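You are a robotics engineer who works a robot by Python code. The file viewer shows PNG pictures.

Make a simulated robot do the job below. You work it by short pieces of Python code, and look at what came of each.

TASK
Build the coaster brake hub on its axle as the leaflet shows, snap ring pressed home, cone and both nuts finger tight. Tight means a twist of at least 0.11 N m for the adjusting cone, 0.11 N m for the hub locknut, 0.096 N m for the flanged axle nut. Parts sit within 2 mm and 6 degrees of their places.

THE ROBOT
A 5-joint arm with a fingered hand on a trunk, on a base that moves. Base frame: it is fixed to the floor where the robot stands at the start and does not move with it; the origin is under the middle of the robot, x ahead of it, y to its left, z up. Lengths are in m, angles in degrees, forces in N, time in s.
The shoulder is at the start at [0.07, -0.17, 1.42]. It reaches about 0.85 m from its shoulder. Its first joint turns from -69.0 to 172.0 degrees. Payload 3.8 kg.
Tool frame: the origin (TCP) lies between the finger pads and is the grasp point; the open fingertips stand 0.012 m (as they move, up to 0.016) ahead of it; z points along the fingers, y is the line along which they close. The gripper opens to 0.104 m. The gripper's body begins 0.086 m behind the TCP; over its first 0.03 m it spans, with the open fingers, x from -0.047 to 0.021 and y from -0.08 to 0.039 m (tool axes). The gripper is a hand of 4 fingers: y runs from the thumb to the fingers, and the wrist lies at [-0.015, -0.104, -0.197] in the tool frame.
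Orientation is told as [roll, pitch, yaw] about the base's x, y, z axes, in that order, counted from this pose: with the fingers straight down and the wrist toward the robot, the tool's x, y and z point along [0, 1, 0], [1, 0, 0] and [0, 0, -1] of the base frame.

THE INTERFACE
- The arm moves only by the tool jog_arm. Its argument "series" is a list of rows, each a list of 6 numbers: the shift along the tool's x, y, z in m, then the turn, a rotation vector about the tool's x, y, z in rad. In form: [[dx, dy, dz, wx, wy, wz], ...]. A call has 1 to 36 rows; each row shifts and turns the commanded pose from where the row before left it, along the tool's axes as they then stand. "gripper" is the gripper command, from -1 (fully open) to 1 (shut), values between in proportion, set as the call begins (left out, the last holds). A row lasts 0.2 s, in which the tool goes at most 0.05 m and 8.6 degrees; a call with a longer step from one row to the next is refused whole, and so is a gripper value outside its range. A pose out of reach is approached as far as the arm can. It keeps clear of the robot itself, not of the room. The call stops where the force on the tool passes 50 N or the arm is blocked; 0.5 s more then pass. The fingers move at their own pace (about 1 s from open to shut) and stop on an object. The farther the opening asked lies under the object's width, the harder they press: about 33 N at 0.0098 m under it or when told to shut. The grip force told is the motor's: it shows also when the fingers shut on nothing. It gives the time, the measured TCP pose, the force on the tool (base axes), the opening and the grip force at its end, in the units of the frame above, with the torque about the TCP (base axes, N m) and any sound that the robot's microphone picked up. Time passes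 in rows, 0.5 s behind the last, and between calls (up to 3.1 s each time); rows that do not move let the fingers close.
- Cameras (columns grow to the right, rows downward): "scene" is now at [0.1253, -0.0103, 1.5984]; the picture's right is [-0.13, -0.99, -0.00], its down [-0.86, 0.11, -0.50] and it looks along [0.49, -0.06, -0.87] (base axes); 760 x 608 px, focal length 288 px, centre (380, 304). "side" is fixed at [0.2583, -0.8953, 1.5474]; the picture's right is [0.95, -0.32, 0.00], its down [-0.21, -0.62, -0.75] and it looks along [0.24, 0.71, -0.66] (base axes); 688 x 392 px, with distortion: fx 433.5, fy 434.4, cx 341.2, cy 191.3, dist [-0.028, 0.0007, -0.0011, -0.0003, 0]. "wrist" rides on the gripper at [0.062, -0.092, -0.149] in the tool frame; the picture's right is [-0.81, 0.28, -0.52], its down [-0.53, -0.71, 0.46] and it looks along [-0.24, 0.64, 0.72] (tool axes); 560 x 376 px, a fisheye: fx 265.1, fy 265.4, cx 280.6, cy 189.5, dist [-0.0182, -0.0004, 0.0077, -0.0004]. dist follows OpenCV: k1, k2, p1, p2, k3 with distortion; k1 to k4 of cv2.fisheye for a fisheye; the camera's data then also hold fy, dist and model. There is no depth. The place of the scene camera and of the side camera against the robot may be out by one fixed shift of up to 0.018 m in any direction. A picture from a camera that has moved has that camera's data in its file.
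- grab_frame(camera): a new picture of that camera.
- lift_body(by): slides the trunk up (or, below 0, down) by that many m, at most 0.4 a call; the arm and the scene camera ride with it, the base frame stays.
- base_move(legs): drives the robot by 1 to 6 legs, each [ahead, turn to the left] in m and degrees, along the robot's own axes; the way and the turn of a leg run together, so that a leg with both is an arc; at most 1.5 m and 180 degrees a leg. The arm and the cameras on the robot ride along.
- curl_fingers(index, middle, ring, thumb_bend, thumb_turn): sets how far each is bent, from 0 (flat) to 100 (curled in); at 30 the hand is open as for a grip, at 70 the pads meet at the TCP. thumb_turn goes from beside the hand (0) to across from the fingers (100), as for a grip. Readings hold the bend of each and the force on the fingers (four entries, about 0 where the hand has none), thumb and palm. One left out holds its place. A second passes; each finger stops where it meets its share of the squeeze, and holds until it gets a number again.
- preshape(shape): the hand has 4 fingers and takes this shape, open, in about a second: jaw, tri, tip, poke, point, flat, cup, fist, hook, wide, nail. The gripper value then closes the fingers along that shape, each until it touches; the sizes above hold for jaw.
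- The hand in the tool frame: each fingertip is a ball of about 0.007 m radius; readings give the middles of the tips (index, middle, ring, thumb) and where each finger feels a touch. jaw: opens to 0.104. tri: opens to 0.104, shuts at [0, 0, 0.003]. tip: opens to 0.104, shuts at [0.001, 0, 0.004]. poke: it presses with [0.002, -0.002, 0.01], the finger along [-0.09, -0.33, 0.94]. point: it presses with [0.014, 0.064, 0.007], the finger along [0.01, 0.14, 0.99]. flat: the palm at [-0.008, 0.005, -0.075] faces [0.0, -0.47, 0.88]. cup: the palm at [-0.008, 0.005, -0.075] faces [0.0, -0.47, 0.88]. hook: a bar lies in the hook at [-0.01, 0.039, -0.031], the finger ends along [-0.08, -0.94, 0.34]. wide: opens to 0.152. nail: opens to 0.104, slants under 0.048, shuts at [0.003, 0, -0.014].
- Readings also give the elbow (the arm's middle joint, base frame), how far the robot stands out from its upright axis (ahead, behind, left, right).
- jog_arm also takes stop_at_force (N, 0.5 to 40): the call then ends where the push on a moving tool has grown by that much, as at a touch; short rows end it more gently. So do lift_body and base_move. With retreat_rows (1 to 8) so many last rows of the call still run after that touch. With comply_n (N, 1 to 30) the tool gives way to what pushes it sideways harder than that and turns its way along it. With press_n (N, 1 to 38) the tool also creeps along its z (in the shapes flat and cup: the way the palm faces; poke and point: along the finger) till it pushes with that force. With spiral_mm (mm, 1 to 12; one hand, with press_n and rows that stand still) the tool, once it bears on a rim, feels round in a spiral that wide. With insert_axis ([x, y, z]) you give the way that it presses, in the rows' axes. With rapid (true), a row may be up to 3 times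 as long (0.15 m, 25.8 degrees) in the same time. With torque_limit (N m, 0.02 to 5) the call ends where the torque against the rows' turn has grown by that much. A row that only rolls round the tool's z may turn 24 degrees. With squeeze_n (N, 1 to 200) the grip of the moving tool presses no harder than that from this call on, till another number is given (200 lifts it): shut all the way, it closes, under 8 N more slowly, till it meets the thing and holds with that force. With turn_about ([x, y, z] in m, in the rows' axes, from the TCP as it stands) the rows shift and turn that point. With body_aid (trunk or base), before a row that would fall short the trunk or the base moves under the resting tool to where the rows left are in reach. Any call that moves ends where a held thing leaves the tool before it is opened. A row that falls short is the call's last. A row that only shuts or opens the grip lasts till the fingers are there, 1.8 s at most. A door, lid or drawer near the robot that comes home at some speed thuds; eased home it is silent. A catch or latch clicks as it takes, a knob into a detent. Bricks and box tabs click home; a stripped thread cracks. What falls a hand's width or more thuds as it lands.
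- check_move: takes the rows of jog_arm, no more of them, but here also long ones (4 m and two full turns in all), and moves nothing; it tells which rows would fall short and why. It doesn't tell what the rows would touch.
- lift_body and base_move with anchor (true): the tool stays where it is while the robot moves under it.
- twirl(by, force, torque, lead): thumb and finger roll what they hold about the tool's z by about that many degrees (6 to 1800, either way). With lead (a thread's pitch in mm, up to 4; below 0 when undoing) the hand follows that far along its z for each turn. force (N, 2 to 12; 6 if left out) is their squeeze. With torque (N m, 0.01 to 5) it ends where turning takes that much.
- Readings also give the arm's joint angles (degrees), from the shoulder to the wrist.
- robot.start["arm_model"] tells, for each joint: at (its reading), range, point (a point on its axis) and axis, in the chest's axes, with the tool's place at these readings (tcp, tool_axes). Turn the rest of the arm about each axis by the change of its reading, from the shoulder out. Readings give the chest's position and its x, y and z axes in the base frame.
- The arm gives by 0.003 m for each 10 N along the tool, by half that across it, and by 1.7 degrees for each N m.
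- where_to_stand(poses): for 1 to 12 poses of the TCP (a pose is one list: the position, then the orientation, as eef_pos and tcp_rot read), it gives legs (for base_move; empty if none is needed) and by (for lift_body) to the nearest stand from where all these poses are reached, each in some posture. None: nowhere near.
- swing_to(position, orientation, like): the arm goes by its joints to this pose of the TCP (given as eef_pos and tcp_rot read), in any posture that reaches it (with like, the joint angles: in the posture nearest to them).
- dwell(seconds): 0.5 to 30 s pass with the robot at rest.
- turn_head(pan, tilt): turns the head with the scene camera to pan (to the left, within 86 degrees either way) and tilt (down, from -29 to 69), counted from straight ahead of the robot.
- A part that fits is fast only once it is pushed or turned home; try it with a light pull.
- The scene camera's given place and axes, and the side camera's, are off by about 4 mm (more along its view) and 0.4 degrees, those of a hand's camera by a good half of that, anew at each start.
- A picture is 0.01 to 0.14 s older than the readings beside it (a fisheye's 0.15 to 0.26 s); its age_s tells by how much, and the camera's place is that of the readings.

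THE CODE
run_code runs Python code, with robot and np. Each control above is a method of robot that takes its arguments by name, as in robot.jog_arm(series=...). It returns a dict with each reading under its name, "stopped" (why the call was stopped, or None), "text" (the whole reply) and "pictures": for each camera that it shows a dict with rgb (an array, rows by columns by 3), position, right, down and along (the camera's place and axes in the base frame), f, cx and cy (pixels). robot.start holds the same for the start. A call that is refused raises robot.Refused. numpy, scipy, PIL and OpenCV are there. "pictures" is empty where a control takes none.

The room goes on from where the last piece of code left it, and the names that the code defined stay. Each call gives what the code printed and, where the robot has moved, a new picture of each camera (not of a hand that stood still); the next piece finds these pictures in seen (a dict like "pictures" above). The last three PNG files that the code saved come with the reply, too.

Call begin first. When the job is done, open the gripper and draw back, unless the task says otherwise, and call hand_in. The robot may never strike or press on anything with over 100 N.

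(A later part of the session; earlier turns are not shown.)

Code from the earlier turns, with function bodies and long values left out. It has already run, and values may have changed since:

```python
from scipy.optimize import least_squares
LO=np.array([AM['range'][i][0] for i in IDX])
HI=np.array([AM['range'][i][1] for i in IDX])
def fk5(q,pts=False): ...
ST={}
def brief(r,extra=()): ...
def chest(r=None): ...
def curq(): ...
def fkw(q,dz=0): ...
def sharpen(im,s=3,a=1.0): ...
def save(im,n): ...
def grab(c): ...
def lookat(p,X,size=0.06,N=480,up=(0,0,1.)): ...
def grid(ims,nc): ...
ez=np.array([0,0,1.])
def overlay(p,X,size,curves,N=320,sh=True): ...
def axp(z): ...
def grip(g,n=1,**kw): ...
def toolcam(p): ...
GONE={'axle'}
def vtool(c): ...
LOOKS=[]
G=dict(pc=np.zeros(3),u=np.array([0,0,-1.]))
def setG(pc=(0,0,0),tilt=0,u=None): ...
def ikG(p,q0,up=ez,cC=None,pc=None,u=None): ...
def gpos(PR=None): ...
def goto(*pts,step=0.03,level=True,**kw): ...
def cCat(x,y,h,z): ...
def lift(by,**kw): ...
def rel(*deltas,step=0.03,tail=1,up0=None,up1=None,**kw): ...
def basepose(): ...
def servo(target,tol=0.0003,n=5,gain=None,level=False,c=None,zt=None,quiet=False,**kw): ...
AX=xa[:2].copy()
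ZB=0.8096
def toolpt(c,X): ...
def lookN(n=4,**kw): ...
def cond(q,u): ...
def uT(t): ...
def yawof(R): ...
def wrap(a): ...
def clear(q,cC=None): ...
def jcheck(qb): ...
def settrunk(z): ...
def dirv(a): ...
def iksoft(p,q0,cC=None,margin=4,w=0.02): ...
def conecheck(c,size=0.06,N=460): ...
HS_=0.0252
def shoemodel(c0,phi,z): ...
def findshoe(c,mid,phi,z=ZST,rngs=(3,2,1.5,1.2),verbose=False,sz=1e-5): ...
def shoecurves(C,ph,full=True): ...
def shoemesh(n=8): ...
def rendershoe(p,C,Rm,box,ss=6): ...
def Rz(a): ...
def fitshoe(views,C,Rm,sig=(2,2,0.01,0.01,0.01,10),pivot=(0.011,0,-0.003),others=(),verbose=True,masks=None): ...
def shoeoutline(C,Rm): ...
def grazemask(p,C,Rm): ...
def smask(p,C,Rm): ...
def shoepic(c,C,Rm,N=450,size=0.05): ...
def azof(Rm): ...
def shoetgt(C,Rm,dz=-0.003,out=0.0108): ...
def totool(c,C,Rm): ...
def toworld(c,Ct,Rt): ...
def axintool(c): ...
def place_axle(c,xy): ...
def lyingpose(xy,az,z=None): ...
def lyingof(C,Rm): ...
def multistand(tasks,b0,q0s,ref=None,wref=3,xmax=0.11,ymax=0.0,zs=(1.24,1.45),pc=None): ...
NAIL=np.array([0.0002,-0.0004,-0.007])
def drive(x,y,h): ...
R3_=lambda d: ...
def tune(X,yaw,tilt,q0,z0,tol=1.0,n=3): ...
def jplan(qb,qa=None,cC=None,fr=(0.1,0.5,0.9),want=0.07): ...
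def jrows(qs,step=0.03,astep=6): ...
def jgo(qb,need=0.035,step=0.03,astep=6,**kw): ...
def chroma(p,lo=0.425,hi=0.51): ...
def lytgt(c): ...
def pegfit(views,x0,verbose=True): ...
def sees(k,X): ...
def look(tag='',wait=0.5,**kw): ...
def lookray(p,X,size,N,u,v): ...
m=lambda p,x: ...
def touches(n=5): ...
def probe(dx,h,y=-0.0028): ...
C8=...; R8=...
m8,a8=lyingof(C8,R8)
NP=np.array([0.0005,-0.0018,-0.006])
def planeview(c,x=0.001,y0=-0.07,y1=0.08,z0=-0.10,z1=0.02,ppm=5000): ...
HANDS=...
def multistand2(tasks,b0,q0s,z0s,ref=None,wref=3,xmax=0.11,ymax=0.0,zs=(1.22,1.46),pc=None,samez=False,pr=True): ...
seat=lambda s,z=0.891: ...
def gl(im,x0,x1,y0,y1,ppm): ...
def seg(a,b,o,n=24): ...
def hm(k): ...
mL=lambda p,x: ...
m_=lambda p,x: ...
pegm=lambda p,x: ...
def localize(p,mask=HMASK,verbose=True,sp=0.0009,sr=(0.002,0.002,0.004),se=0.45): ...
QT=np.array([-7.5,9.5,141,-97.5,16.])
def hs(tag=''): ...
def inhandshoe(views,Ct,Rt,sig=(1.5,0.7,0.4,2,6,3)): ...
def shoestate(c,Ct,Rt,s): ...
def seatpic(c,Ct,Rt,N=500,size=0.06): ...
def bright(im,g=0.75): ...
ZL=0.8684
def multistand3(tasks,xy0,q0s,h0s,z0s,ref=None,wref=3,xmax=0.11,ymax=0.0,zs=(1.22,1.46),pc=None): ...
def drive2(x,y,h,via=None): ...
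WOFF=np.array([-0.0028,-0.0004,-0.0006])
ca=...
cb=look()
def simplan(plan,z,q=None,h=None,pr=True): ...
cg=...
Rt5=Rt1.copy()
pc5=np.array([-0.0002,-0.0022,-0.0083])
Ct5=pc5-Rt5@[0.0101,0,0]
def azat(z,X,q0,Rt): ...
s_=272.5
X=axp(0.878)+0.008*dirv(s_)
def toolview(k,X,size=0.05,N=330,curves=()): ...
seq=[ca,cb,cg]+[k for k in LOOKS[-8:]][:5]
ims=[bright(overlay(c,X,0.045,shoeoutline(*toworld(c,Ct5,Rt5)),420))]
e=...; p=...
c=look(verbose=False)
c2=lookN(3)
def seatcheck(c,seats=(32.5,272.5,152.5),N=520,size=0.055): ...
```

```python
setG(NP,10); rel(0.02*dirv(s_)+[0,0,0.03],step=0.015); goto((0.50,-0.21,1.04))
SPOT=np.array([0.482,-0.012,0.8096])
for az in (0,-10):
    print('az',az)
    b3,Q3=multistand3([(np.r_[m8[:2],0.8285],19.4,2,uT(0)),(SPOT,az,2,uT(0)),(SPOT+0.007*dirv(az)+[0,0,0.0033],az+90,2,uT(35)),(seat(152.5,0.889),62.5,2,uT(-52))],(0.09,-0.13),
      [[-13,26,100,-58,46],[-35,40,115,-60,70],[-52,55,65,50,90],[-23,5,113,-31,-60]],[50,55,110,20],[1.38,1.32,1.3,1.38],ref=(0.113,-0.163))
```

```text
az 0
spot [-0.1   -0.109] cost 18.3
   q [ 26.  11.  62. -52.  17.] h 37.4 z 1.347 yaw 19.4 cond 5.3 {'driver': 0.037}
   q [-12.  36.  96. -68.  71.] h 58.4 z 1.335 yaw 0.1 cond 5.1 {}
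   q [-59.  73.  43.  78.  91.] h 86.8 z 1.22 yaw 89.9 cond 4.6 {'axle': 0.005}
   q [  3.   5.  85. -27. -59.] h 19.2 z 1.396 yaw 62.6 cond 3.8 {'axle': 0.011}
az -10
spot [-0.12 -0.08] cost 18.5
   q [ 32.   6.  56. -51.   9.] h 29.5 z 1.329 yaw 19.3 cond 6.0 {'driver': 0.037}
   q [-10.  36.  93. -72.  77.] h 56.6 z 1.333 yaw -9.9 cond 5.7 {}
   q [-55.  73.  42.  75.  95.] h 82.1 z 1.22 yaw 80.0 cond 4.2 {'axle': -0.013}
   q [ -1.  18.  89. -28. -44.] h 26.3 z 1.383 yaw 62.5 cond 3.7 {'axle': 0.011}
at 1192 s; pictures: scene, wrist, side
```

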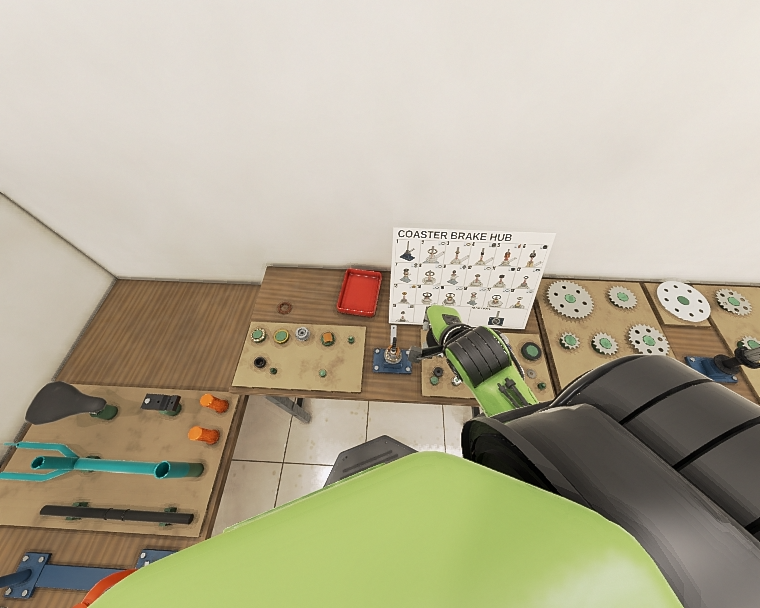

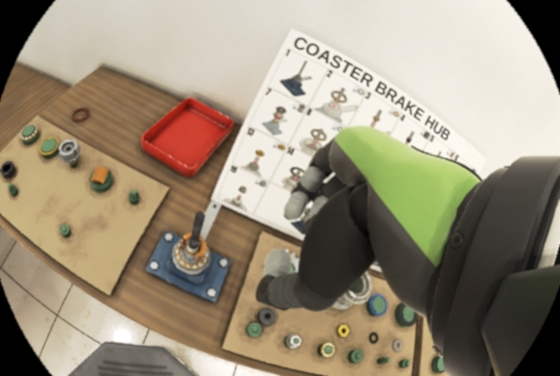

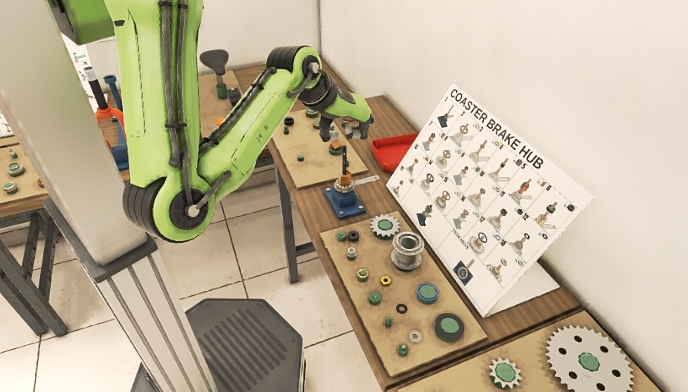

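```python
OBS3={'pegW':[(0.4634,0.0442,0.0083,0.8,0.8245)],'pegS':[(0.5711,-0.0198,0.0083,0.8,0.8216),(0.5711,-0.0198,0.004,0.8,0.835)],'pegB':[(0.5671,0.0498,0.0195,0.8,0.8216),(0.5671,0.0498,0.0123,0.8,0.8286)],
 'driver':[(0.559,0.114,0.021,0.848,0.872),(0.559,0.114,0.011,0.8,0.85)],'spacerP':[(0.559,0.185,0.021,0.8,0.829)],'brgAP':[(0.5585,0.2576,0.021,0.8,0.829)],'clutch':[(0.476,0.222,0.015,0.8,0.828)],
 'peg1':[(0.456,0.1785,0.0083,0.8,0.8216),(0.456,0.1785,0.004,0.8,0.835)],'stand':[(AX[0],AX[1],0.03,0.8,0.866),(AX[0],AX[1],0.016,0.8,0.894),(AX[0],AX[1],0.005,0.8,0.97)],'tray':[(0.72,0.025,0.06,0.8,0.828),(0.72,-0.025,0.06,0.8,0.828)]}
def obsclear(S):
    d={}
    for k,L in OBS3.items():
        if k in GONE: continue
        d[k]=min((np.hypot(np.maximum(0,np.hypot(S[:,0]-x,S[:,1]-y)-r),np.maximum(0,np.maximum(S[:,2]-z1,z0-S[:,2])))-S[:,3]).min() for x,y,r,z0,z1 in L)
    return d
def handR(yaw,tilt):
    y=dirv(yaw); h=dirv(yaw+90); t=np.radians(tilt); x=np.cos(t)*h+np.sin(t)*ez; return np.c_[x,y,np.cross(x,y)]
def handS(X,yaw,tilt,pc=None):
    R=handR(yaw,tilt); P=np.array(X)-R@(NP if pc is None else pc); return np.c_[P+HANDS[:,:3]@R.T,HANDS[:,3]]
res=[]
for x in np.arange(0.44,0.56,0.005):
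  for y in np.arange(-0.045,0.27,0.005):
    for az in (-20,-10,0,10,20,30):
        m=np.array([x,y,ZB]); d=obsclear(handS(m+0.007*dirv(az)+[0,0,0.0033],az+90,35)); d2=obsclear(handS(m,az,0)); d3=obsclear(np.array([[x,y,0.814,0.017]]))
        res.append((min(min(d.values()),min(d2.values()),min(d3.values())),x,y,az,min(d,key=d.get)))
res.sort(key=lambda r:-r[0]); K=[]
for r in res:
    if all(np.hypot(r[1]-k[1],r[2]-k[2])>0.025 or r[3]!=k[3] for k in K): K.append(r)
    if len(K)>=16: break
for r in K: print(np.round(r[:4],3),r[4])
```

```text
[ 0.023  0.47  -0.045 30.   ] pegW
[ 0.023  0.485 -0.035 20.   ] pegS
[ 0.02   0.495 -0.04  30.   ] pegS
[  0.018   0.475  -0.005 -10.   ] pegS
[ 0.018  0.48  -0.02  10.   ] pegW
[ 0.017  0.44  -0.045 30.   ] stand
[ 0.017  0.44  -0.035 20.   ] stand
[ 0.016  0.48  -0.01   0.   ] pegB
[ 0.015  0.44  -0.03  10.   ] pegW
[ 0.014  0.455 -0.025  0.   ] stand
[ 0.012  0.49  -0.01  20.   ] pegB
[ 0.012  0.49  -0.015 30.   ] pegW
[  0.012   0.485   0.005 -20.   ] pegB
[ 0.011  0.485  0.265 20.   ] brgAP
[ 0.01   0.48   0.265 30.   ] brgAP
[  0.01    0.44    0.095 -20.   ] driver
at 1192 s; pictures: none, as the robot has not moved
```

```python
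def stand1(X,yaw,tilt,q0,b0,ref=None,xmax=0.11,ymax=0.0,zs=(1.2,1.46),wref=1,axc=0.035,pc=None,pr=True):
    pc=NP if pc is None else pc; u=uT(tilt); ref=np.array(b0[:2] if ref is None else ref); pen=lambda v:max(0,v)
    def base(q):
        P,R,pts=fk5(q,True); P=P+R@pc; h=wrap(yaw-yawof(R)); Rr=Rz(h); c=np.array(X)-Rr@P; return np.r_[c[:2],h,c[2]],R,[c+Rr@p for p in pts]
    def fore(pw):
        t=np.linspace(0,1,12); A=pw[2]+(pw[3]-pw[2])*t[:,None]; return (np.hypot(np.hypot(*(A[:,:2]-AX).T),np.maximum(0,A[:,2]-0.97))-0.005-(0.065-0.02*t)).min()
    def f(q):
        b,R,pw=base(q)
        return np.r_[(R@u-ez)[:2]*300,np.maximum(0,np.maximum(LO+10-q,q-HI+10))*0.4,min(cond(q,u),30)*0.5,pen(b[0]-xmax)*300,pen(b[1]-ymax)*300,pen(-0.7-b[1])*100,pen(b[3]-zs[1])*200,pen(zs[0]-b[3])*100,pen(1.04-pw[2][2])*200,pen(5-q[1])*0.5,pen(22-q[2])*0.3,pen(axc-fore(pw))*300,(b[:2]-ref)*wref]
    r=least_squares(f,np.array(q0,float),bounds=(LO,HI),max_nfev=40); q=r.x; b,R,pw=base(q)
    if pr: print(np.round(X,3),yaw,tilt,'cost',round(r.cost,1),'base',np.round(b,3),'q',np.round(q),'cond',round(cond(q,u),1),'forearm',round(fore(pw),3),{k:round(float(x),3) for k,x in clear(q,cCat(*b)).items() if x<0.05 and k!='table'})
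    return q,b,r.cost
for x,y,az in ((0.485,-0.035,20),(0.48,-0.02,10),(0.49,-0.01,20),(0.475,-0.005,-10),(0.48,-0.01,0)):
    m=np.array([x,y,ZB]); stand1(m+0.007*dirv(az)+[0,0,0.0033],az+90,35,[-51,67,42,67,100],(0.05,-0.4))
```

```text
[ 0.492 -0.033  0.813] 110 35 cost 1.6 base [  0.11   -0.502 126.937   1.278] q [-50.  64.  45.  62.  99.] cond 3.6 forearm 0.037 {'axle': 0.024, 'leaf': 0.039}
[ 0.487 -0.019  0.813] 100 35 cost 1.4 base [  0.11   -0.443 122.9     1.329] q [-49.  57.  53.  50.  96.] cond 3.4 forearm 0.035 {'axle': 0.02, 'leaf': 0.05}
[ 0.497 -0.008  0.813] 110 35 cost 1.6 base [  0.11   -0.481 126.895   1.272] q [-50.  65.  43.  64.  99.] cond 3.6 forearm 0.041 {'axle': 0.045, 'driver': 0.04, 'leaf': 0.047}
[ 0.482 -0.006  0.813] 80 35 cost 29.1 base [ 0.111 -0.284 91.961  1.301] q [-53.  64.  95.  16.  95.] cond 6.1 forearm 0.012 {'axle': 0.015}
[ 0.487 -0.01   0.813] 90 35 cost 1.7 base [  0.11   -0.257 105.212   1.356] q [-56.  52.  75.  36.  85.] cond 3.4 forearm 0.033 {'axle': 0.02}
at 1192 s; pictures: none, as the robot has not moved
```

```python
SPOT=np.array([0.488,-0.013,0.8096])
b3,Q3=multistand3([(np.r_[m8[:2],0.8285],19.4,2,uT(0)),(SPOT,19,1,uT(0))],(0.113,-0.163),[[-25,26,105,-58,50],[-35,40,115,-60,70]],[55,55],[1.38,1.36],wref=100,xmax=0.12)
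for xy in ((0.11,-0.48),(0.0,-0.4)):
  for q0,h0 in (([-23,5,113,-31,-60],50),([-35,45,100,-20,-10],70)):
    b4,Q4=multistand3([(SPOT+0.007*dirv(19)+[0,0,0.0033],109,2,uT(35)),(seat(152.5,0.889),62.5,2,uT(-52))],xy,[[-50,65,43,64,99],q0],[125,h0],[1.27,1.38])
```

```text
spot [ 0.04  -0.159] cost 52.1
   q [-13.  33. 102. -67.  61.] h 66.7 z 1.344 yaw 19.4 cond 4.4 {'driver': 0.037}
   q [-34.  45. 129. -77.  80.] h 68.7 z 1.26 yaw 21.0 cond 9.0 {}
spot [-0.053 -0.103] cost 29.1
   q [-68.  79.  53.  78.  78.] h 87.2 z 1.219 yaw 108.6 cond 6.9 {'axle': 0.042, 'driver': 0.045, 'leaf': 0.046}
   q [ -5.   3.  92. -27. -62.] h 17.9 z 1.4 yaw 62.9 cond 3.5 {'axle': 0.011}
spot [-0.053 -0.103] cost 29.1
   q [-68.  79.  53.  78.  78.] h 87.2 z 1.219 yaw 108.6 cond 6.9 {'axle': 0.042, 'driver': 0.045, 'leaf': 0.046}
   q [ -5.   3.  92. -27. -62.] h 17.9 z 1.4 yaw 62.9 cond 3.5 {'axle': 0.011}
spot [-0.053 -0.103] cost 28.7
   q [-68.  79.  53.  78.  78.] h 87.2 z 1.219 yaw 108.6 cond 6.9 {'axle': 0.042, 'driver': 0.045, 'leaf': 0.046}
   q [ -5.   3.  92. -27. -62.] h 17.9 z 1.4 yaw 62.9 cond 3.5 {'axle': 0.011}
spot [-0.053 -0.103] cost 28.7
   q [-68.  79.  53.  78.  78.] h 87.2 z 1.219 yaw 108.6 cond 6.9 {'axle': 0.042, 'driver': 0.045, 'leaf': 0.046}
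   q [ -5.   3.  92. -27. -62.] h 17.9 z 1.4 yaw 62.9 cond 3.5 {'axle': 0.011}
at 1192 s; pictures: none, as the robot has not moved
```

```python
setG(NAIL,0)
b3,Q3=multistand3([(np.r_[m8[:2],0.8285],19.4,2,uT(0)),(SPOT,19,1,uT(0))],(0.04,-0.06),[[-13,26,100,-58,46],[-35,40,115,-60,70]],[51,51],[1.38,1.33],wref=30)
jgo(QT); drive2(b3[0],b3[1],Q3[0][5])
qP,zP=tune(np.r_[m8[:2],0.8285],19.4,0,Q3[0][:5],Q3[0][6]/100)
grip(0.37,n=2); goto((0.53,0.05,1.04),step=0.025); settrunk(zP)
goto(np.r_[m8[:2],0.89]-WOFF,step=0.02); c=look(); WOFF[:2]+=c['w'][:2]
c=servo(np.r_[m8[:2],0.846],tol=0.0007,level=True,quiet=True)
C9,R9=fitshoe([c],C8,R8,sig=(.01,2,2,5,.01,.01),pivot=(0.011,0,-0.0126)); m9,a9=lyingof(C9,R9); print(m9,a9,'yaw',yawof(vtool(c)[1]))
save(shoepic(c,C9,R9,450,0.06),'a.png')
```

```text
spot [ 0.029 -0.013] cost 5.6
   q [ -1.  11.  89. -52.  19.] h 34.2 z 1.393 yaw 19.4 cond 3.7 {'driver': 0.037}
   q [-14.   9.  98. -48.  15.] h 29.0 z 1.392 yaw 19.4 cond 3.4 {}
 via [ -8.  10. 141. -98.  16.] clear 0.091 every row is in reach
 q [ -7.6   9.2 140.9 -97.3  16. ] err [-0.1 -0.3 -0.1  0.2  0. ]
base [ 0.028 -0.016 35.674] travel heading -60 clear 0.126 None
  heading 35.7 yaw 19.5 e 0.0000 q [ -2.  12.  89. -52.  21.] | by trunk alone z 1.391 e 0.00 [ -2.  12.  90. -53.  21.]
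 loc n=16+42 med=0.58 w=[ 0.2 -1.  -0.7  1.4 -1.1  2.9] sdTCP=[0.14 0.12 0.29]
  servo 1: err mm [-0.13  0.11  0.28] tilt deg [ 0.1  -0.04] n 14 F [0.1, -0.7, 0.0] 
   shoe fit [ 0.   -0.74  0.08  1.93  0.    0.  ] sd [0.01 0.09 0.11 0.74 0.01 0.01] cost 24.9
[0.5657 0.0476 0.8215] 21.303553708546747 yaw 19.297959462167828
at 1211 s; pictures: scene, wrist, side, a.png
```

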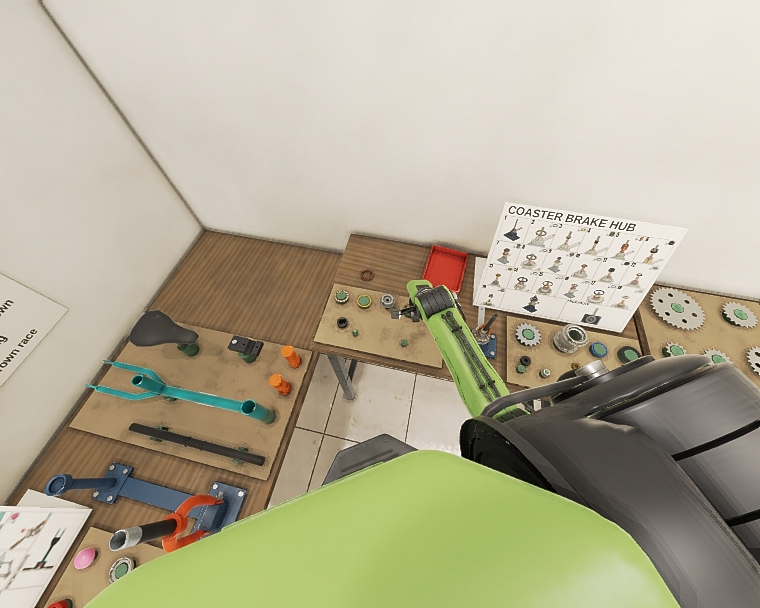

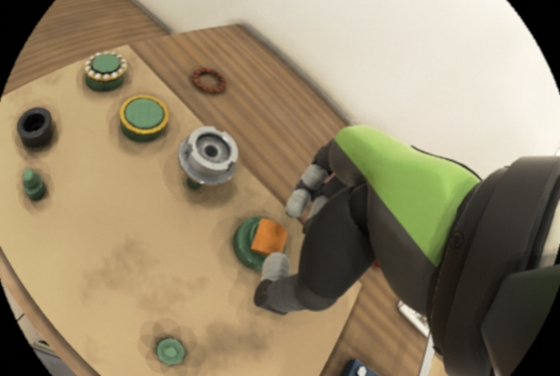

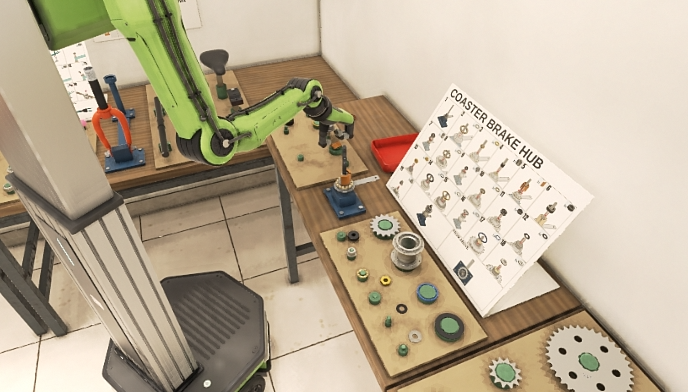

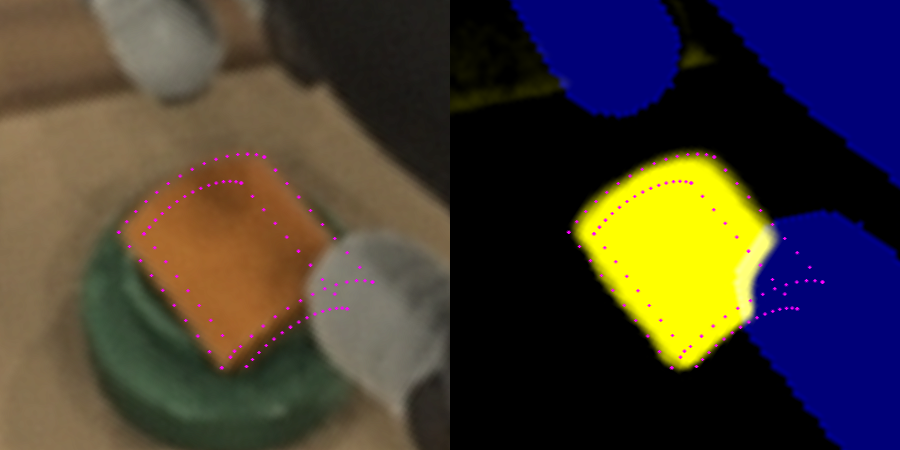

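```python
setG((0.0002,-0.0018,-0.007),0)
c=servo((0.5658,0.0473,0.833),tol=0.0006,c=c,quiet=True); c=servo((0.5658,0.0473,0.8294),tol=0.0006,zt=0.0003,c=c,quiet=True)
r=grip(0.7,n=3,squeeze_n=4); brief(r,['finger forces']); print(touches(3))
rel((0,0,0.004),step=0.002); c=look(); hs(); print(touches(3))
save(bright(sharpen(lookat(c,gpos(vtool(c))[0],0.06,500),3)),'a.png')
```

```text
servo 2: err mm [ 0.07 -0.14 -0.96] tilt deg [0.04 0.02] n 12 F [-0.3, -0.1, 0.3] 
  servo 2: err mm [-0.08  0.18 -0.23] tilt deg [0.1  0.01] n 12 F [0.1, 0.5, -1.4] 
time:1216.2 | stopped:None | eef_pos:[0.5685, 0.0451, 0.8224] | tcp_rot:[-0.2, 0.1, 19.6] | ft_force:[0.0, -0.4, -0.1] | ft_torque:[-0.02, 0.0, -0.05] | opening:0.0227 | grip_force:3.8 | finger forces:[3.7, 0.0, 0.1, 0.1, 3.8, 0.0]
(array([  1.9,  12.2, -13.7]), array([  2. , -13.8, -14. ]), array([-0. , -0.3,  0.1]))
 loc n=12+32 med=0.63 w=[ 0.   0.9 -0.1  3.3 -0.6  1. ] sdTCP=[0.06 0.08 0.23]
 open 0.0226 ff 3.6 3.3 touch [[2.2, 11.5, -14.4], [1.7, -14.0, -12.9]] q [ -2.  12.  90. -53.  20.]
(array([  1.7,  12.1, -13.7]), array([  1.8, -14.1, -12.9]), array([-0.1, -0.1,  0.2]))
at 1220 s; pictures: scene, wrist, side, a.png
```

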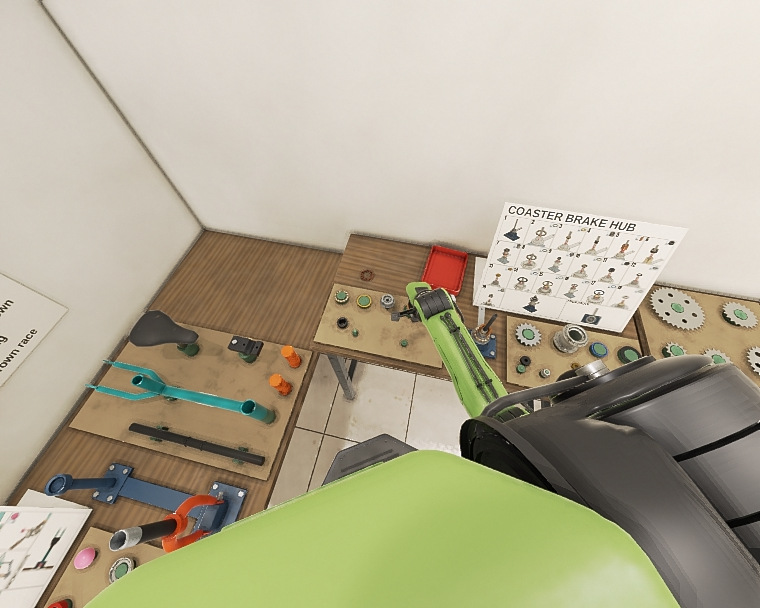

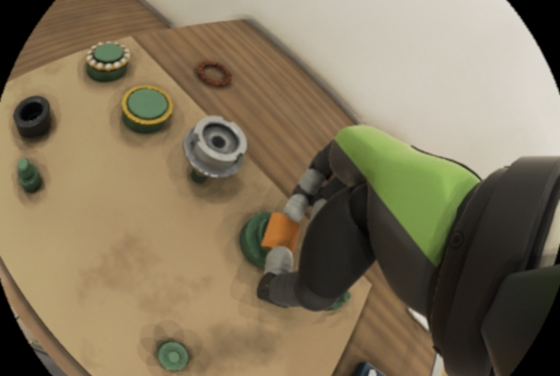

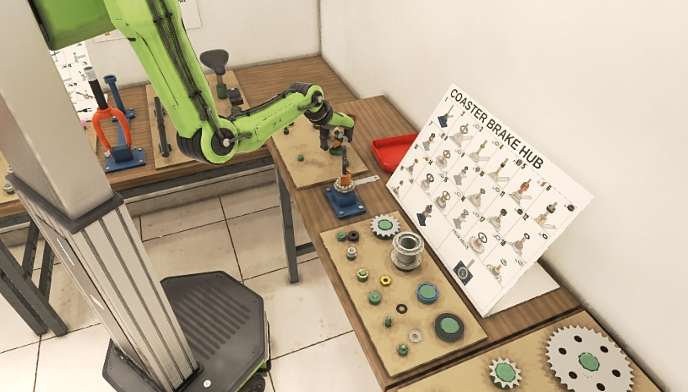

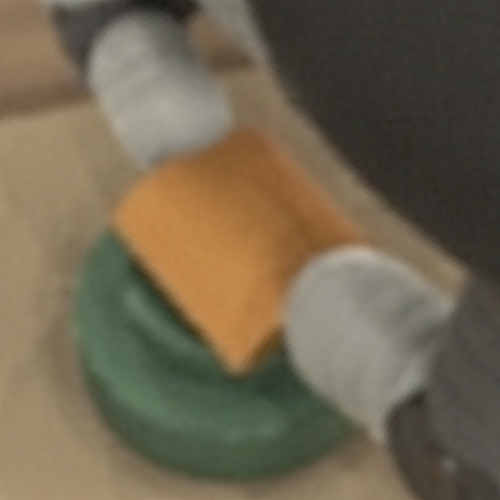

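```python
rel((0,0,0.012),step=0.006)
q,e=ikG(SPOT,curq()); print(q,e,yawof(fkw(q)[1]),R3_(clear(q)))
goto(SPOT+[0.02,0.02,0.035]-WOFF,SPOT+[0,0,0.012]-WOFF,step=0.012); hs()
c=servo(SPOT+[0,0,0.004],tol=0.001,n=2,quiet=True)
for k in range(6):
    rel((0,0,-0.001)); c=look(verbose=False); print(np.round(gpos(vtool(c))[0]*1000,1),ST['mean force'],ST['finger forces'],ST['opening'])
    if ST['mean force'][2]>0.6 or gpos(vtool(c))[0][2]<0.8098: break
grip(0.37,n=2); rel((0,0,0.012),step=0.004); v=[look()]; rel((0.0,-0.025,0.02),step=0.015); v.append(look())
C9,R9=lyingpose(SPOT,yawof(vtool(c)[1]))
for k in range(2): C9,R9=fitshoe(v,C9,R9,sig=(.01,3,3,10,.01,.01),pivot=(0.011,0,-0.0126))
m9,a9=lyingof(C9,R9); print(m9,a9); LYV=v
save(grid([shoepic(k,C9,R9,330,0.05) for k in v],2),'a.png')
```

```text
[-17.9157  14.9704  99.0778 -46.0515  24.1048] 5.999999772223545e-09 20.655999018854732 {'axle': 0.087, 'table': -0.009, 'left': 0.226, 'fork': 0.44, 'shell': 0.289, 'driver': 0.078, 'leaf': 0.144, 'wall': 0.298}
 open 0.0226 ff 3.4 3.2 touch [[1.5, 12.0, -14.4], [2.4, -13.5, -12.9]] q [-18.  16. 102. -49.  25.]
  servo 2: err mm [-0.03  0.26  0.7 ] tilt deg [-0.17  0.03] n 11 F [0.5, -0.5, 0.2] 
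[488.2 -13.2 813. ] [0.2, 0.21, -0.57] [3.4, 0.1, 0.0, 0.0, 3.2, 0.1] 0.0226
[487.9 -12.5 811.8] [-0.11, 0.15, 0.07] [3.6, 0.0, 0.0, 0.0, 3.4, 0.0] 0.0226
[488.  -12.5 810.7] [0.29, -0.17, 0.68] [3.9, 0.0, 0.1, 0.1, 4.0, 0.0] 0.0226
 loc n=11+27 med=0.33 w=[ 0.8  0.3  0.8 -0.4 -1.9  3.5] sdTCP=[0.15 0.08 0.25]
 loc n=19+27 med=0.55 w=[1.4 1.8 0.8 3.1 0.9 1.3] sdTCP=[0.09 0.07 0.2 ]
   shoe fit [ 0.   -0.92 -0.72  2.29  0.    0.  ] sd [0.01 0.06 0.08 0.44 0.01 0.01] cost 67.4
   shoe fit [ 0.   -0.    0.   -0.01  0.    0.  ] sd [0.01 0.06 0.08 0.44 0.01 0.01] cost 66.4
[ 0.487  -0.0124  0.8027] 23.256468242699913
at 1234 s; pictures: scene, wrist, side, a.png
```

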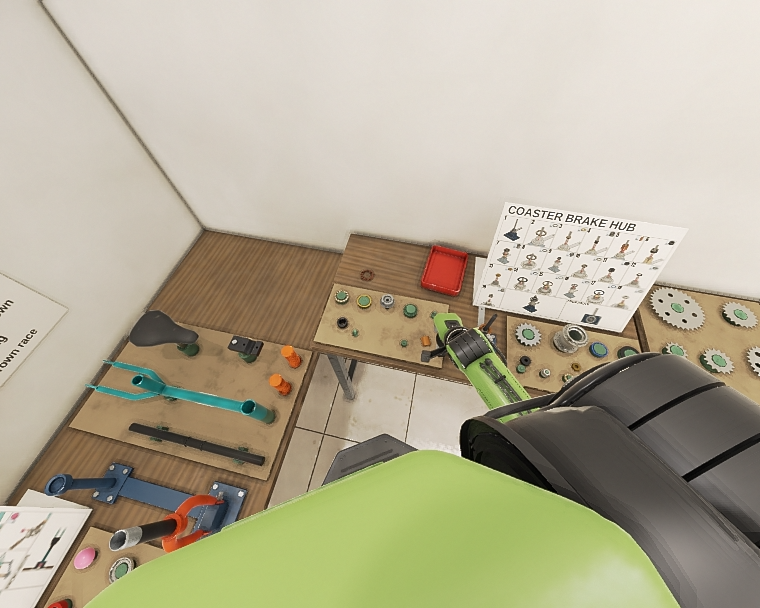

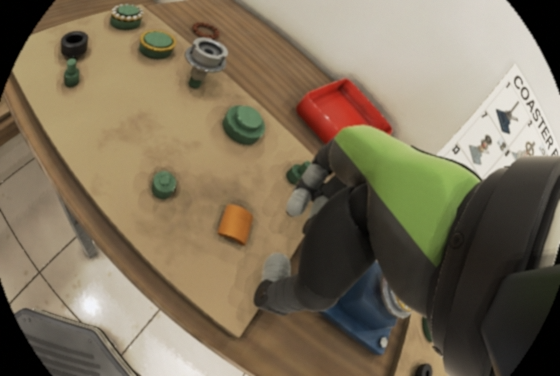

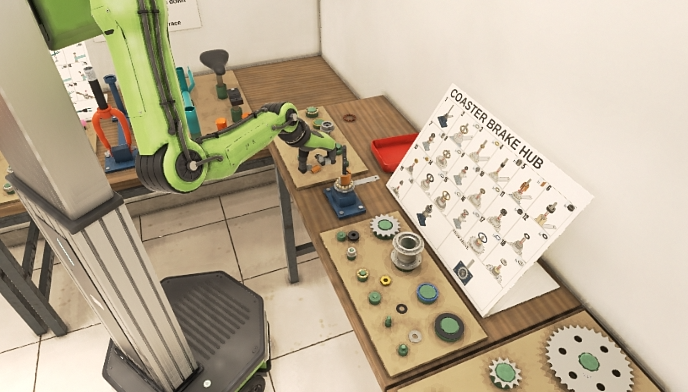

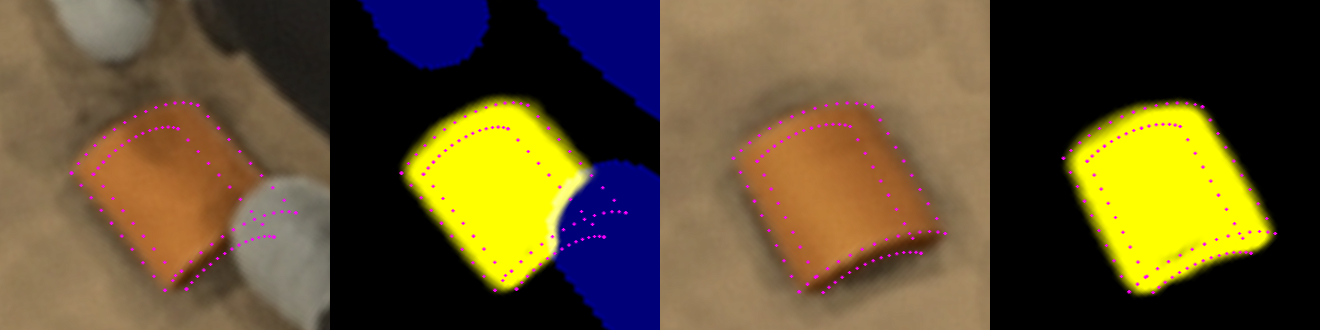

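```python
rel((0,0,0.05)); goto((0.47,0.0,1.04)); settrunk(1.41)
qS,bS,_=stand1(seat(152.5,0.888),62.5,-54,[-23,5,113,-31,-60],(0.03,-0.06),wref=5)
jgo(QT); drive2(*bS[:3]); setG(NP,-54); qS,zS=tune(seat(152.5,0.888)-WOFF,62.5,-54,qS,bS[3]); settrunk(zS)
for d,dz in ((0,0),(0.02,0.005),(0.04,0.02),(0.05,0.05)):
    q,e=ikG(seat(152.5,0.888+dz)+d*dirv(152.5),qS); print(d,np.round(q),round(e,4),round(yawof(fkw(q)[1])),round(cond(q,G['u']),1),R3_(clear(q)))
assert e<1e-4
jgo(q,need=0.03); grip(0.5,n=2); c=look(); WOFF[:2]+=c['w'][:2]
```

```text
[ 0.514 -0.143  0.888] 62.5 -54 cost 1.2 base [ 0.032 -0.055 16.192  1.367] q [-21.   5. 111. -29. -61.] cond 3.0 forearm 0.141 {'axle': 0.013}
 via [ -8.  10. 141. -98.  16.] clear 0.164 every row is in reach
 q [ -7.5   9.6 141.  -97.5  15.8] err [ 0.   0.1  0.   0.  -0.2]
base [ 0.032 -0.056 15.718] travel heading 96 clear 0.091 None
  heading 15.7 yaw 62.1 e 0.0000 q [-20.   4. 111. -29. -62.] | by trunk alone z 1.397 e 0.91 [-20.   3. 105. -23. -63.]
0 [-20.   4. 110. -28. -62.] 0.0 62 3.0 {'axle': 0.013, 'table': 0.048, 'left': 0.341, 'fork': 0.479, 'shell': 0.177, 'driver': 0.177, 'leaf': 0.143, 'wall': 0.313}
0.02 [-23.   2. 113. -28. -65.] 0.0 63 3.0 {'axle': 0.028, 'table': 0.053, 'left': 0.328, 'fork': 0.466, 'shell': 0.193, 'driver': 0.175, 'leaf': 0.161, 'wall': 0.331}
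0.04 [-26.  -2. 118. -30. -68.] 0.0 63 3.4 {'axle': 0.047, 'table': 0.068, 'left': 0.316, 'fork': 0.45, 'shell': 0.211, 'driver': 0.177, 'leaf': 0.185, 'wall': 0.348}
0.05 [-27.  -4. 125. -36. -70.] 0.0 63 4.0 {'axle': 0.056, 'table': 0.098, 'left': 0.314, 'fork': 0.44, 'shell': 0.224, 'driver': 0.187, 'leaf': 0.208, 'wall': 0.357}
 via [-17.  -2. 139. -66. -27.] clear 0.054 would fall short: row 5, 6, 7, 8 (row 5: the arm would meet the robot's body; short by 0.004 m and 2
 via [-10.   3. 139. -91.   8.] clear 0.052 would fall short: row 6, 7, 8 (row 6: the arm would meet the robot's body; short by 0.006 m and 7.0 
 via [-10.  -2. 139. -91.   8.] clear 0.055 would fall short: row 6, 7, 8 (row 6: the arm would meet the robot's body; short by 0.009 m and 9.0 
 via [-17.  -2. 139. -66.   8.] clear 0.055 would fall short: row 4, 5, 6, 7, 8 (row 4: the arm would meet the robot's body; short by 0.014 m an
 via [-10.  -2. 139. -91. -27.] clear 0.055 would fall short: row 6, 7 (row 6: the arm would meet the robot's body; short by 0.012 m and 10.0 de
 via [-17.   3. 139. -66.   8.] clear 0.053 would fall short: row 6, 7, 8 (row 6: the arm would meet the robot's body; short by 0.007 m and 7.0 
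Traceback (most recent call last):
  File "code171", line 7, in <module>
    jgo(q,need=0.03); grip(0.5,n=2); c=look(); WOFF[:2]+=c['w'][:2]
    ~~~^^^^^^^^^^^^^
  File "code102", line 27, in jgo
    raise Halt()
Halt
at 1247 s; pictures: scene, wrist, side
```

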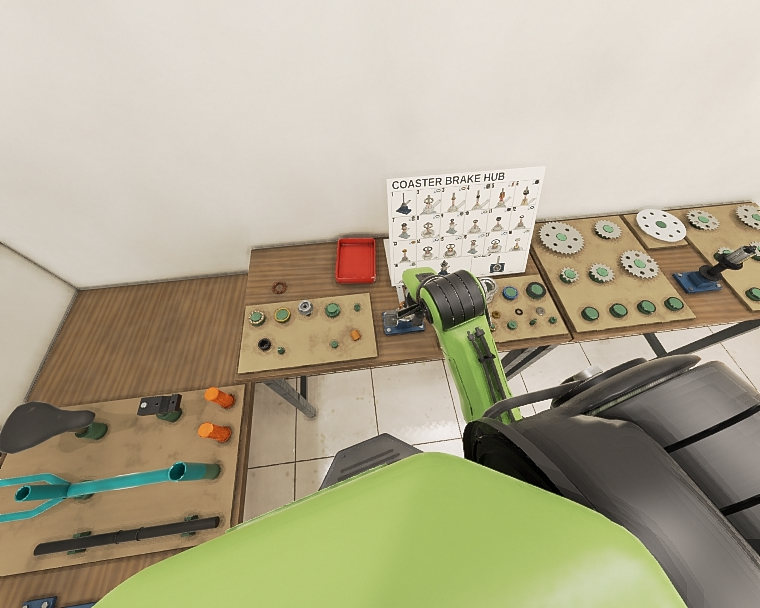

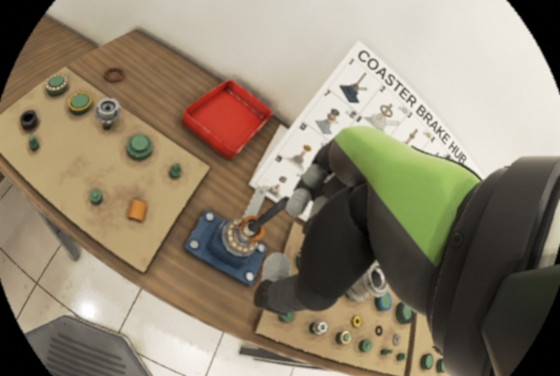

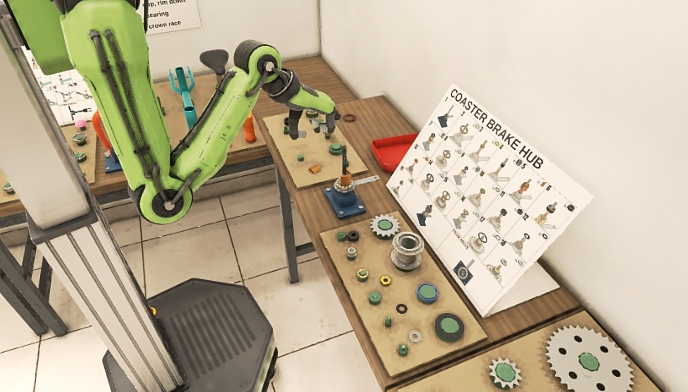

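```python
def stand2(X,yaw,tilt,q0,ref,j2=18,wref=5,**kw):
    pc=kw.get('pc',NP); u=uT(tilt); pen=lambda v:max(0,v); zs=kw.get('zs',(1.25,1.45))
    def base(q):
        P,R,pts=fk5(q,True); P=P+R@pc; h=wrap(yaw-yawof(R)); Rr=Rz(h); c=np.array(X)-Rr@P; return np.r_[c[:2],h,c[2]],R,[c+Rr@p for p in pts]
    def f(q):
        b,R,pw=base(q)
        return np.r_[(R@u-ez)[:2]*300,np.maximum(0,np.maximum(LO+10-q,q-HI+10))*0.4,min(cond(q,u),30)*0.5,pen(b[0]-0.11)*300,pen(b[1])*300,pen(b[3]-zs[1])*200,pen(zs[0]-b[3])*100,pen(1.04-pw[2][2])*200,pen(j2-q[1])*0.5,(b[:2]-np.array(ref))*wref]
    r=least_squares(f,np.array(q0,float),bounds=(LO,HI),max_nfev=40); q=r.x; b,R,pw=base(q)
    print(yaw,tilt,'cost',round(r.cost,1),'base',np.round(b,3),'q',np.round(q),'cond',round(cond(q,u),1),{k:round(float(x),3) for k,x in clear(q,cCat(*b)).items() if x<0.05 and k!='table'}); return q,b
for ref in ((0.03,-0.06),(-0.05,-0.1),(0.0,-0.3)):
    qS,bS=stand2(seat(152.5,0.888),62.5,-54,[-10,20,95,-28,-44],ref)
qS,bS=stand2(seat(152.5,0.888),62.5,-54,[-10,20,95,-28,-44],(0.03,-0.06))
```

```text
62.5 -54 cost 1.4 base [-0.023 -0.023 19.689  1.358] q [-16.  18. 107. -30. -47.] cond 3.3 {'axle': 0.013}
62.5 -54 cost 1.4 base [-0.04  -0.031 20.629  1.361] q [-14.  18. 105. -30. -47.] cond 3.3 {'axle': 0.013}
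62.5 -54 cost 2.3 base [-0.049 -0.035 21.114  1.362] q [-12.  18. 103. -30. -47.] cond 3.3 {'axle': 0.013}
62.5 -54 cost 1.4 base [-0.023 -0.023 19.689  1.358] q [-16.  18. 107. -30. -47.] cond 3.3 {'axle': 0.013}
at 1247 s; pictures: none, as the robot has not moved
```

```python
settrunk(1.41); drive2(-0.035,-0.03,20.4); qS,zS=tune(seat(152.5,0.888)-WOFF,62.5,-54,qS,1.36); settrunk(zS)
q,e=ikG(seat(152.5,0.93)+0.05*dirv(152.5),qS); print(np.round(q),e); assert e<1e-4
jgo(q,need=0.03); grip(0.5,n=2); c=look(); WOFF[:2]+=c['w'][:2]
s_=152.5; goto(seat(s_,0.893)+0.025*dirv(s_)-WOFF,step=0.012); c=look(); print(ST['finger forces'])
ims=[seatcheck(c,(32.5,272.5),420)]
rel(-0.014*dirv(s_)+[0,0,-0.001],step=0.004,stop_at_force=2); c=servo(seat(s_,0.890)+0.006*dirv(s_),tol=0.0008,quiet=True); print(ST['finger forces'],yawof(vtool(c)[1]),np.round(toolpt(c,axp(0.92))*1000,1),c['n'],c['ne'],c['sd'])
ims.append(np.hstack([bright(sharpen(lookat(c,axp(0.89),0.09,420),3)),conecheck(c,N=420)]))
save(np.vstack(ims),'a.png'); bSeat=np.r_[basepose(),zS]; qSeat=curq()
```

```text
base [-0.036 -0.032 20.573] travel heading -20 clear 0.087 None
  heading 20.6 yaw 62.7 e 0.0000 q [-14.  18. 105. -30. -47.] | by trunk alone z 1.345 e 0.00 [-14.  18. 109. -33. -46.]
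[-20.  15. 119. -37. -50.] 8.34549131740335e-09
 via [-20.  15. 119. -37. -50.] clear 0.055 every row is in reach
 q [-20.4  15.5 119.2 -37.2 -49.9] err [-0.1  0.3 -0.1  0.1  0.3]
 loc n=10+47 med=0.50 w=[ 0.6  1.7 -1.5 -1.   1.3  2.8] sdTCP=[0.25 0.16 0.12]
 loc n=10+52 med=0.75 w=[-0.6  0.7  0.  -2.2  1.8  0.2] sdTCP=[0.21 0.12 0.12]
[0.1, 0.1, 0.1, 0.0, 0.0, 0.1]
  fit [ 533.84 -140.36    5.67  893.6 ] sd [3.   3.   2.   0.01] n 0/30 med -1.00px
32.5 radial -0.0 lateral -0.0 az 32.5
  fit [ 523.2  -160.79   47.56  893.6 ] sd [3.   3.   2.   0.01] n 0/30 med -1.00px
272.5 radial 0.0 lateral 0.0 az 272.5
  servo 1: err mm [ 0.46  0.34 -0.23] tilt deg [-0.07  0.05] n 14 F [-0.4, -0.6, 0.1] 
[0.0, 0.0, 0.1, 0.0, 0.0, 0.0] 63.05636257360492 [-33.2  -1.5 -10.2] 14 40 [0.1824 0.1027 0.1069]
 flange off [1.43 0.02] 25.15 axle side off [0.08 4.19]
at 1264 s; pictures: scene, wrist, side, a.png
```

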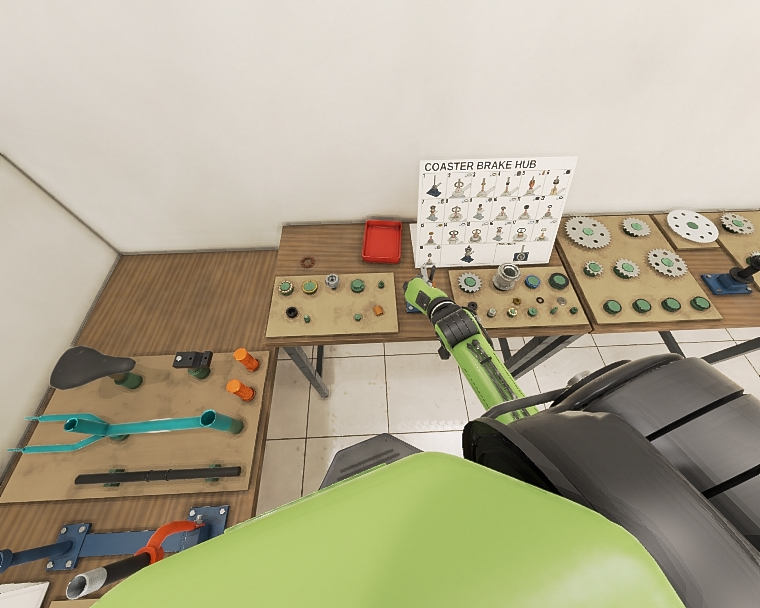

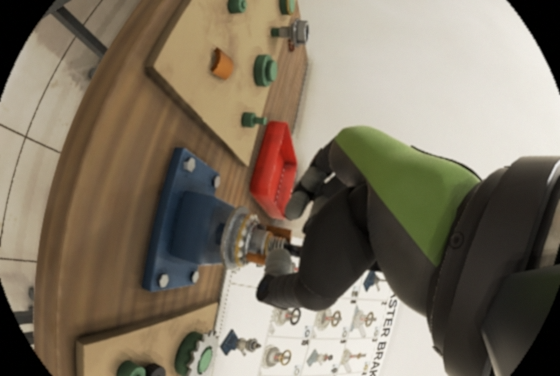

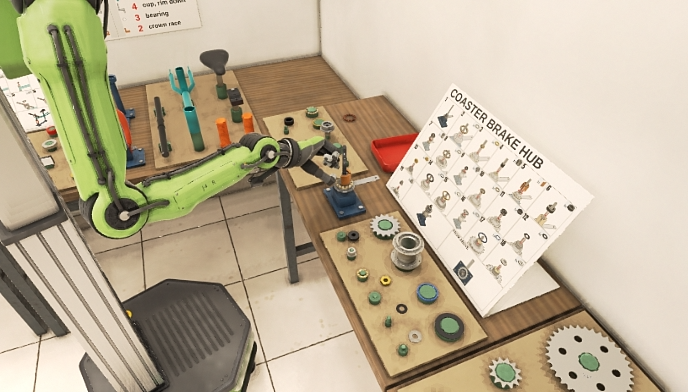

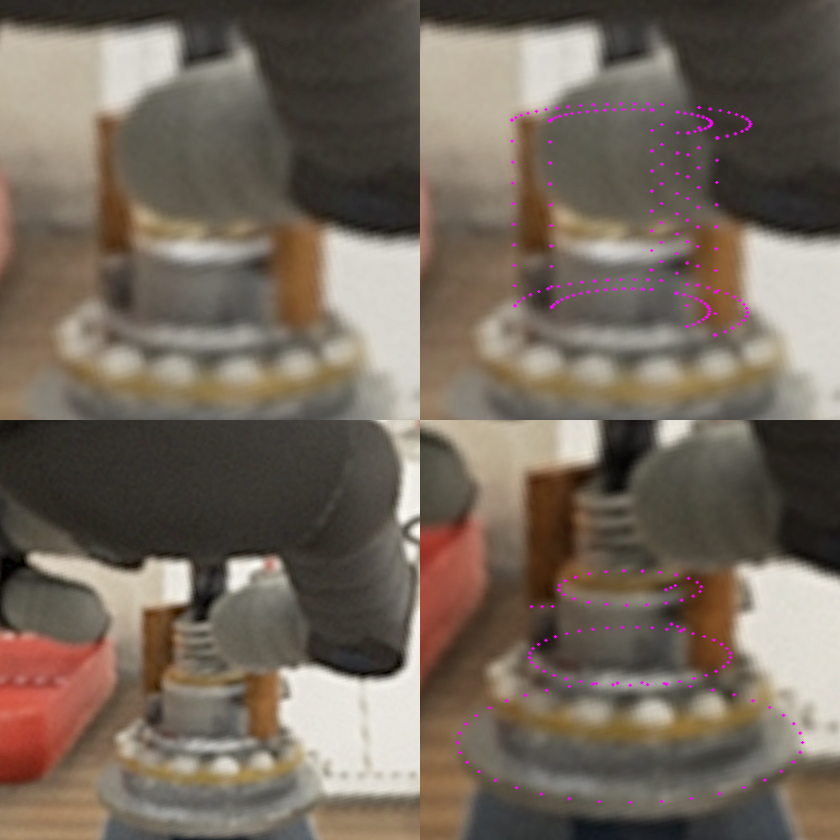

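```python
rel(0.03*dirv(s_)+[0,0,0.01],0.015*dirv(s_)+[0,0,0.03],step=0.012); settrunk(1.43); jgo(QT)
T9=C9+R9@np.array([0.0101,0,-0.0055]); print(T9,R3_(obsclear(handS(T9,a9+90,35))))
qP,bP,_=stand1(T9,a9+90,35,[-50,65,43,64,99],(0.1,-0.47))
drive2(*bP[:3]); setG(NP,35); qP,zP=tune(T9-WOFF,a9+90,35,qP,bP[3]); print(R3_(clear(qP,cCat(*basepose(),zP))))
jgo(qP); grip(0.42,n=2); print(ST['opening']); c=look(); print(gpos(vtool(c)))
```

```text
via [ -8.  10. 141. -98.  16.] clear 0.064 every row is in reach
 q [ -7.6   9.6 141.3 -97.5  16.3] err [-0.1  0.1  0.3  0.   0.3]
[ 0.4935 -0.0096  0.8128] {'pegW': 0.011, 'pegS': 0.021, 'pegB': 0.013, 'driver': 0.04, 'spacerP': 0.113, 'brgAP': 0.185, 'clutch': 0.157, 'peg1': 0.124, 'stand': 0.049, 'tray': 0.066}
[ 0.494 -0.01   0.813] 113.25646824269991 35 cost 1.7 base [  0.11   -0.499 128.025   1.253] q [-51.  67.  41.  67. 100.] cond 3.7 forearm 0.037 {'axle': 0.04, 'driver': 0.04}
base [  0.095  -0.495 125.316] travel heading -73 clear 0.141 None
  heading 125.3 yaw 109.3 e 0.0000 q [-50.  68.  42.  65. 102.] | by trunk alone z 1.239 e 0.00 [-51.  70.  42.  68. 101.]
{'axle': 0.038, 'table': -0.009, 'left': 0.235, 'fork': 0.526, 'shell': 0.207, 'driver': 0.041, 'leaf': 0.051, 'wall': 0.148}
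 via [-12.  40. 131. -81.  24.] clear 0.067 every row is in reach
 q [-50.9  69.5  41.   69.  100.6] err [ 0.1 -0.1 -0.7  0.6 -0. ]
0.0299
 loc failed
(array([ 0.4971, -0.0112,  1.0037]), array([ 0.0052, -0.002 ,  1.    ]))
at 1292 s; pictures: scene, wrist, side
```

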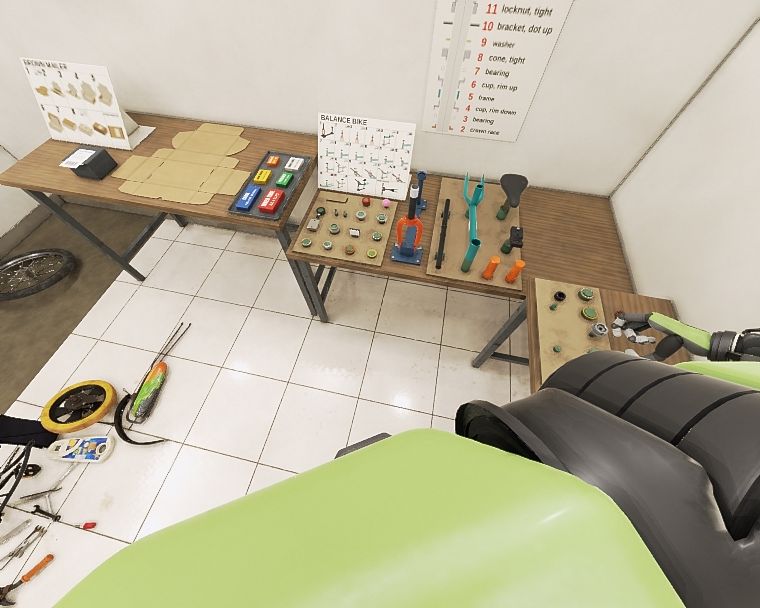

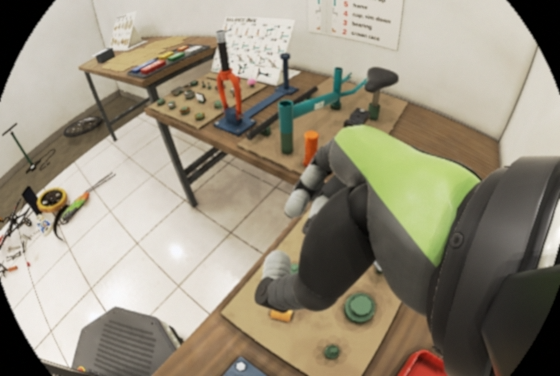

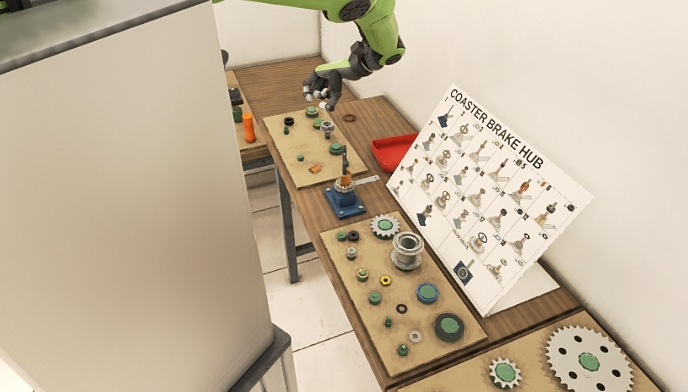

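```python
lift(-0.12); c=look(); WOFF[:2]+=c['w'][:2]; c=look(wait=0); WOFF[:2]+=c['w'][:2]; print(WOFF)
lift(-0.04); c=look(); print(gpos(vtool(c)),R3_(clear(curq())))
c=servo(T9+[0,0,chest()[0][2]-zP],tol=0.001,c=c,level=True,quiet=True); print(yawof(vtool(c)[1]))
s=grab('side'); save(sharpen(lookat(s,axp(0.97),0.4,600),3),'a.png')
```

```text
loc n=1+19 med=0.27 w=[-2.7 -0.8  1.6 -1.2  4.2  0.6] sdTCP=[0.51 0.27 0.78]
 loc n=1+19 med=0.32 w=[-1.3 -0.3  0.8 -0.7  2.1 -1.2] sdTCP=[0.51 0.26 0.78]
[-0.004  -0.0005 -0.0006]
 loc n=1+49 med=0.35 w=[-0.2  1.1  0.5  1.1  1.1 -0.9] sdTCP=[0.54 0.18 0.73]
(array([ 0.4937, -0.0121,  0.8448]), array([ 0.0022, -0.0033,  1.    ])) {'axle': 0.052, 'table': 0.005, 'left': 0.238, 'fork': 0.53, 'shell': 0.225, 'driver': 0.044, 'leaf': 0.059, 'wall': 0.145}
  servo 2: err mm [ 0.1  -0.24  0.01] tilt deg [ 0.12 -0.23] n 1 F [0.0, 0.3, -0.7] 
111.96400549614388
at 1298 s; pictures: scene, wrist, side, a.png
```

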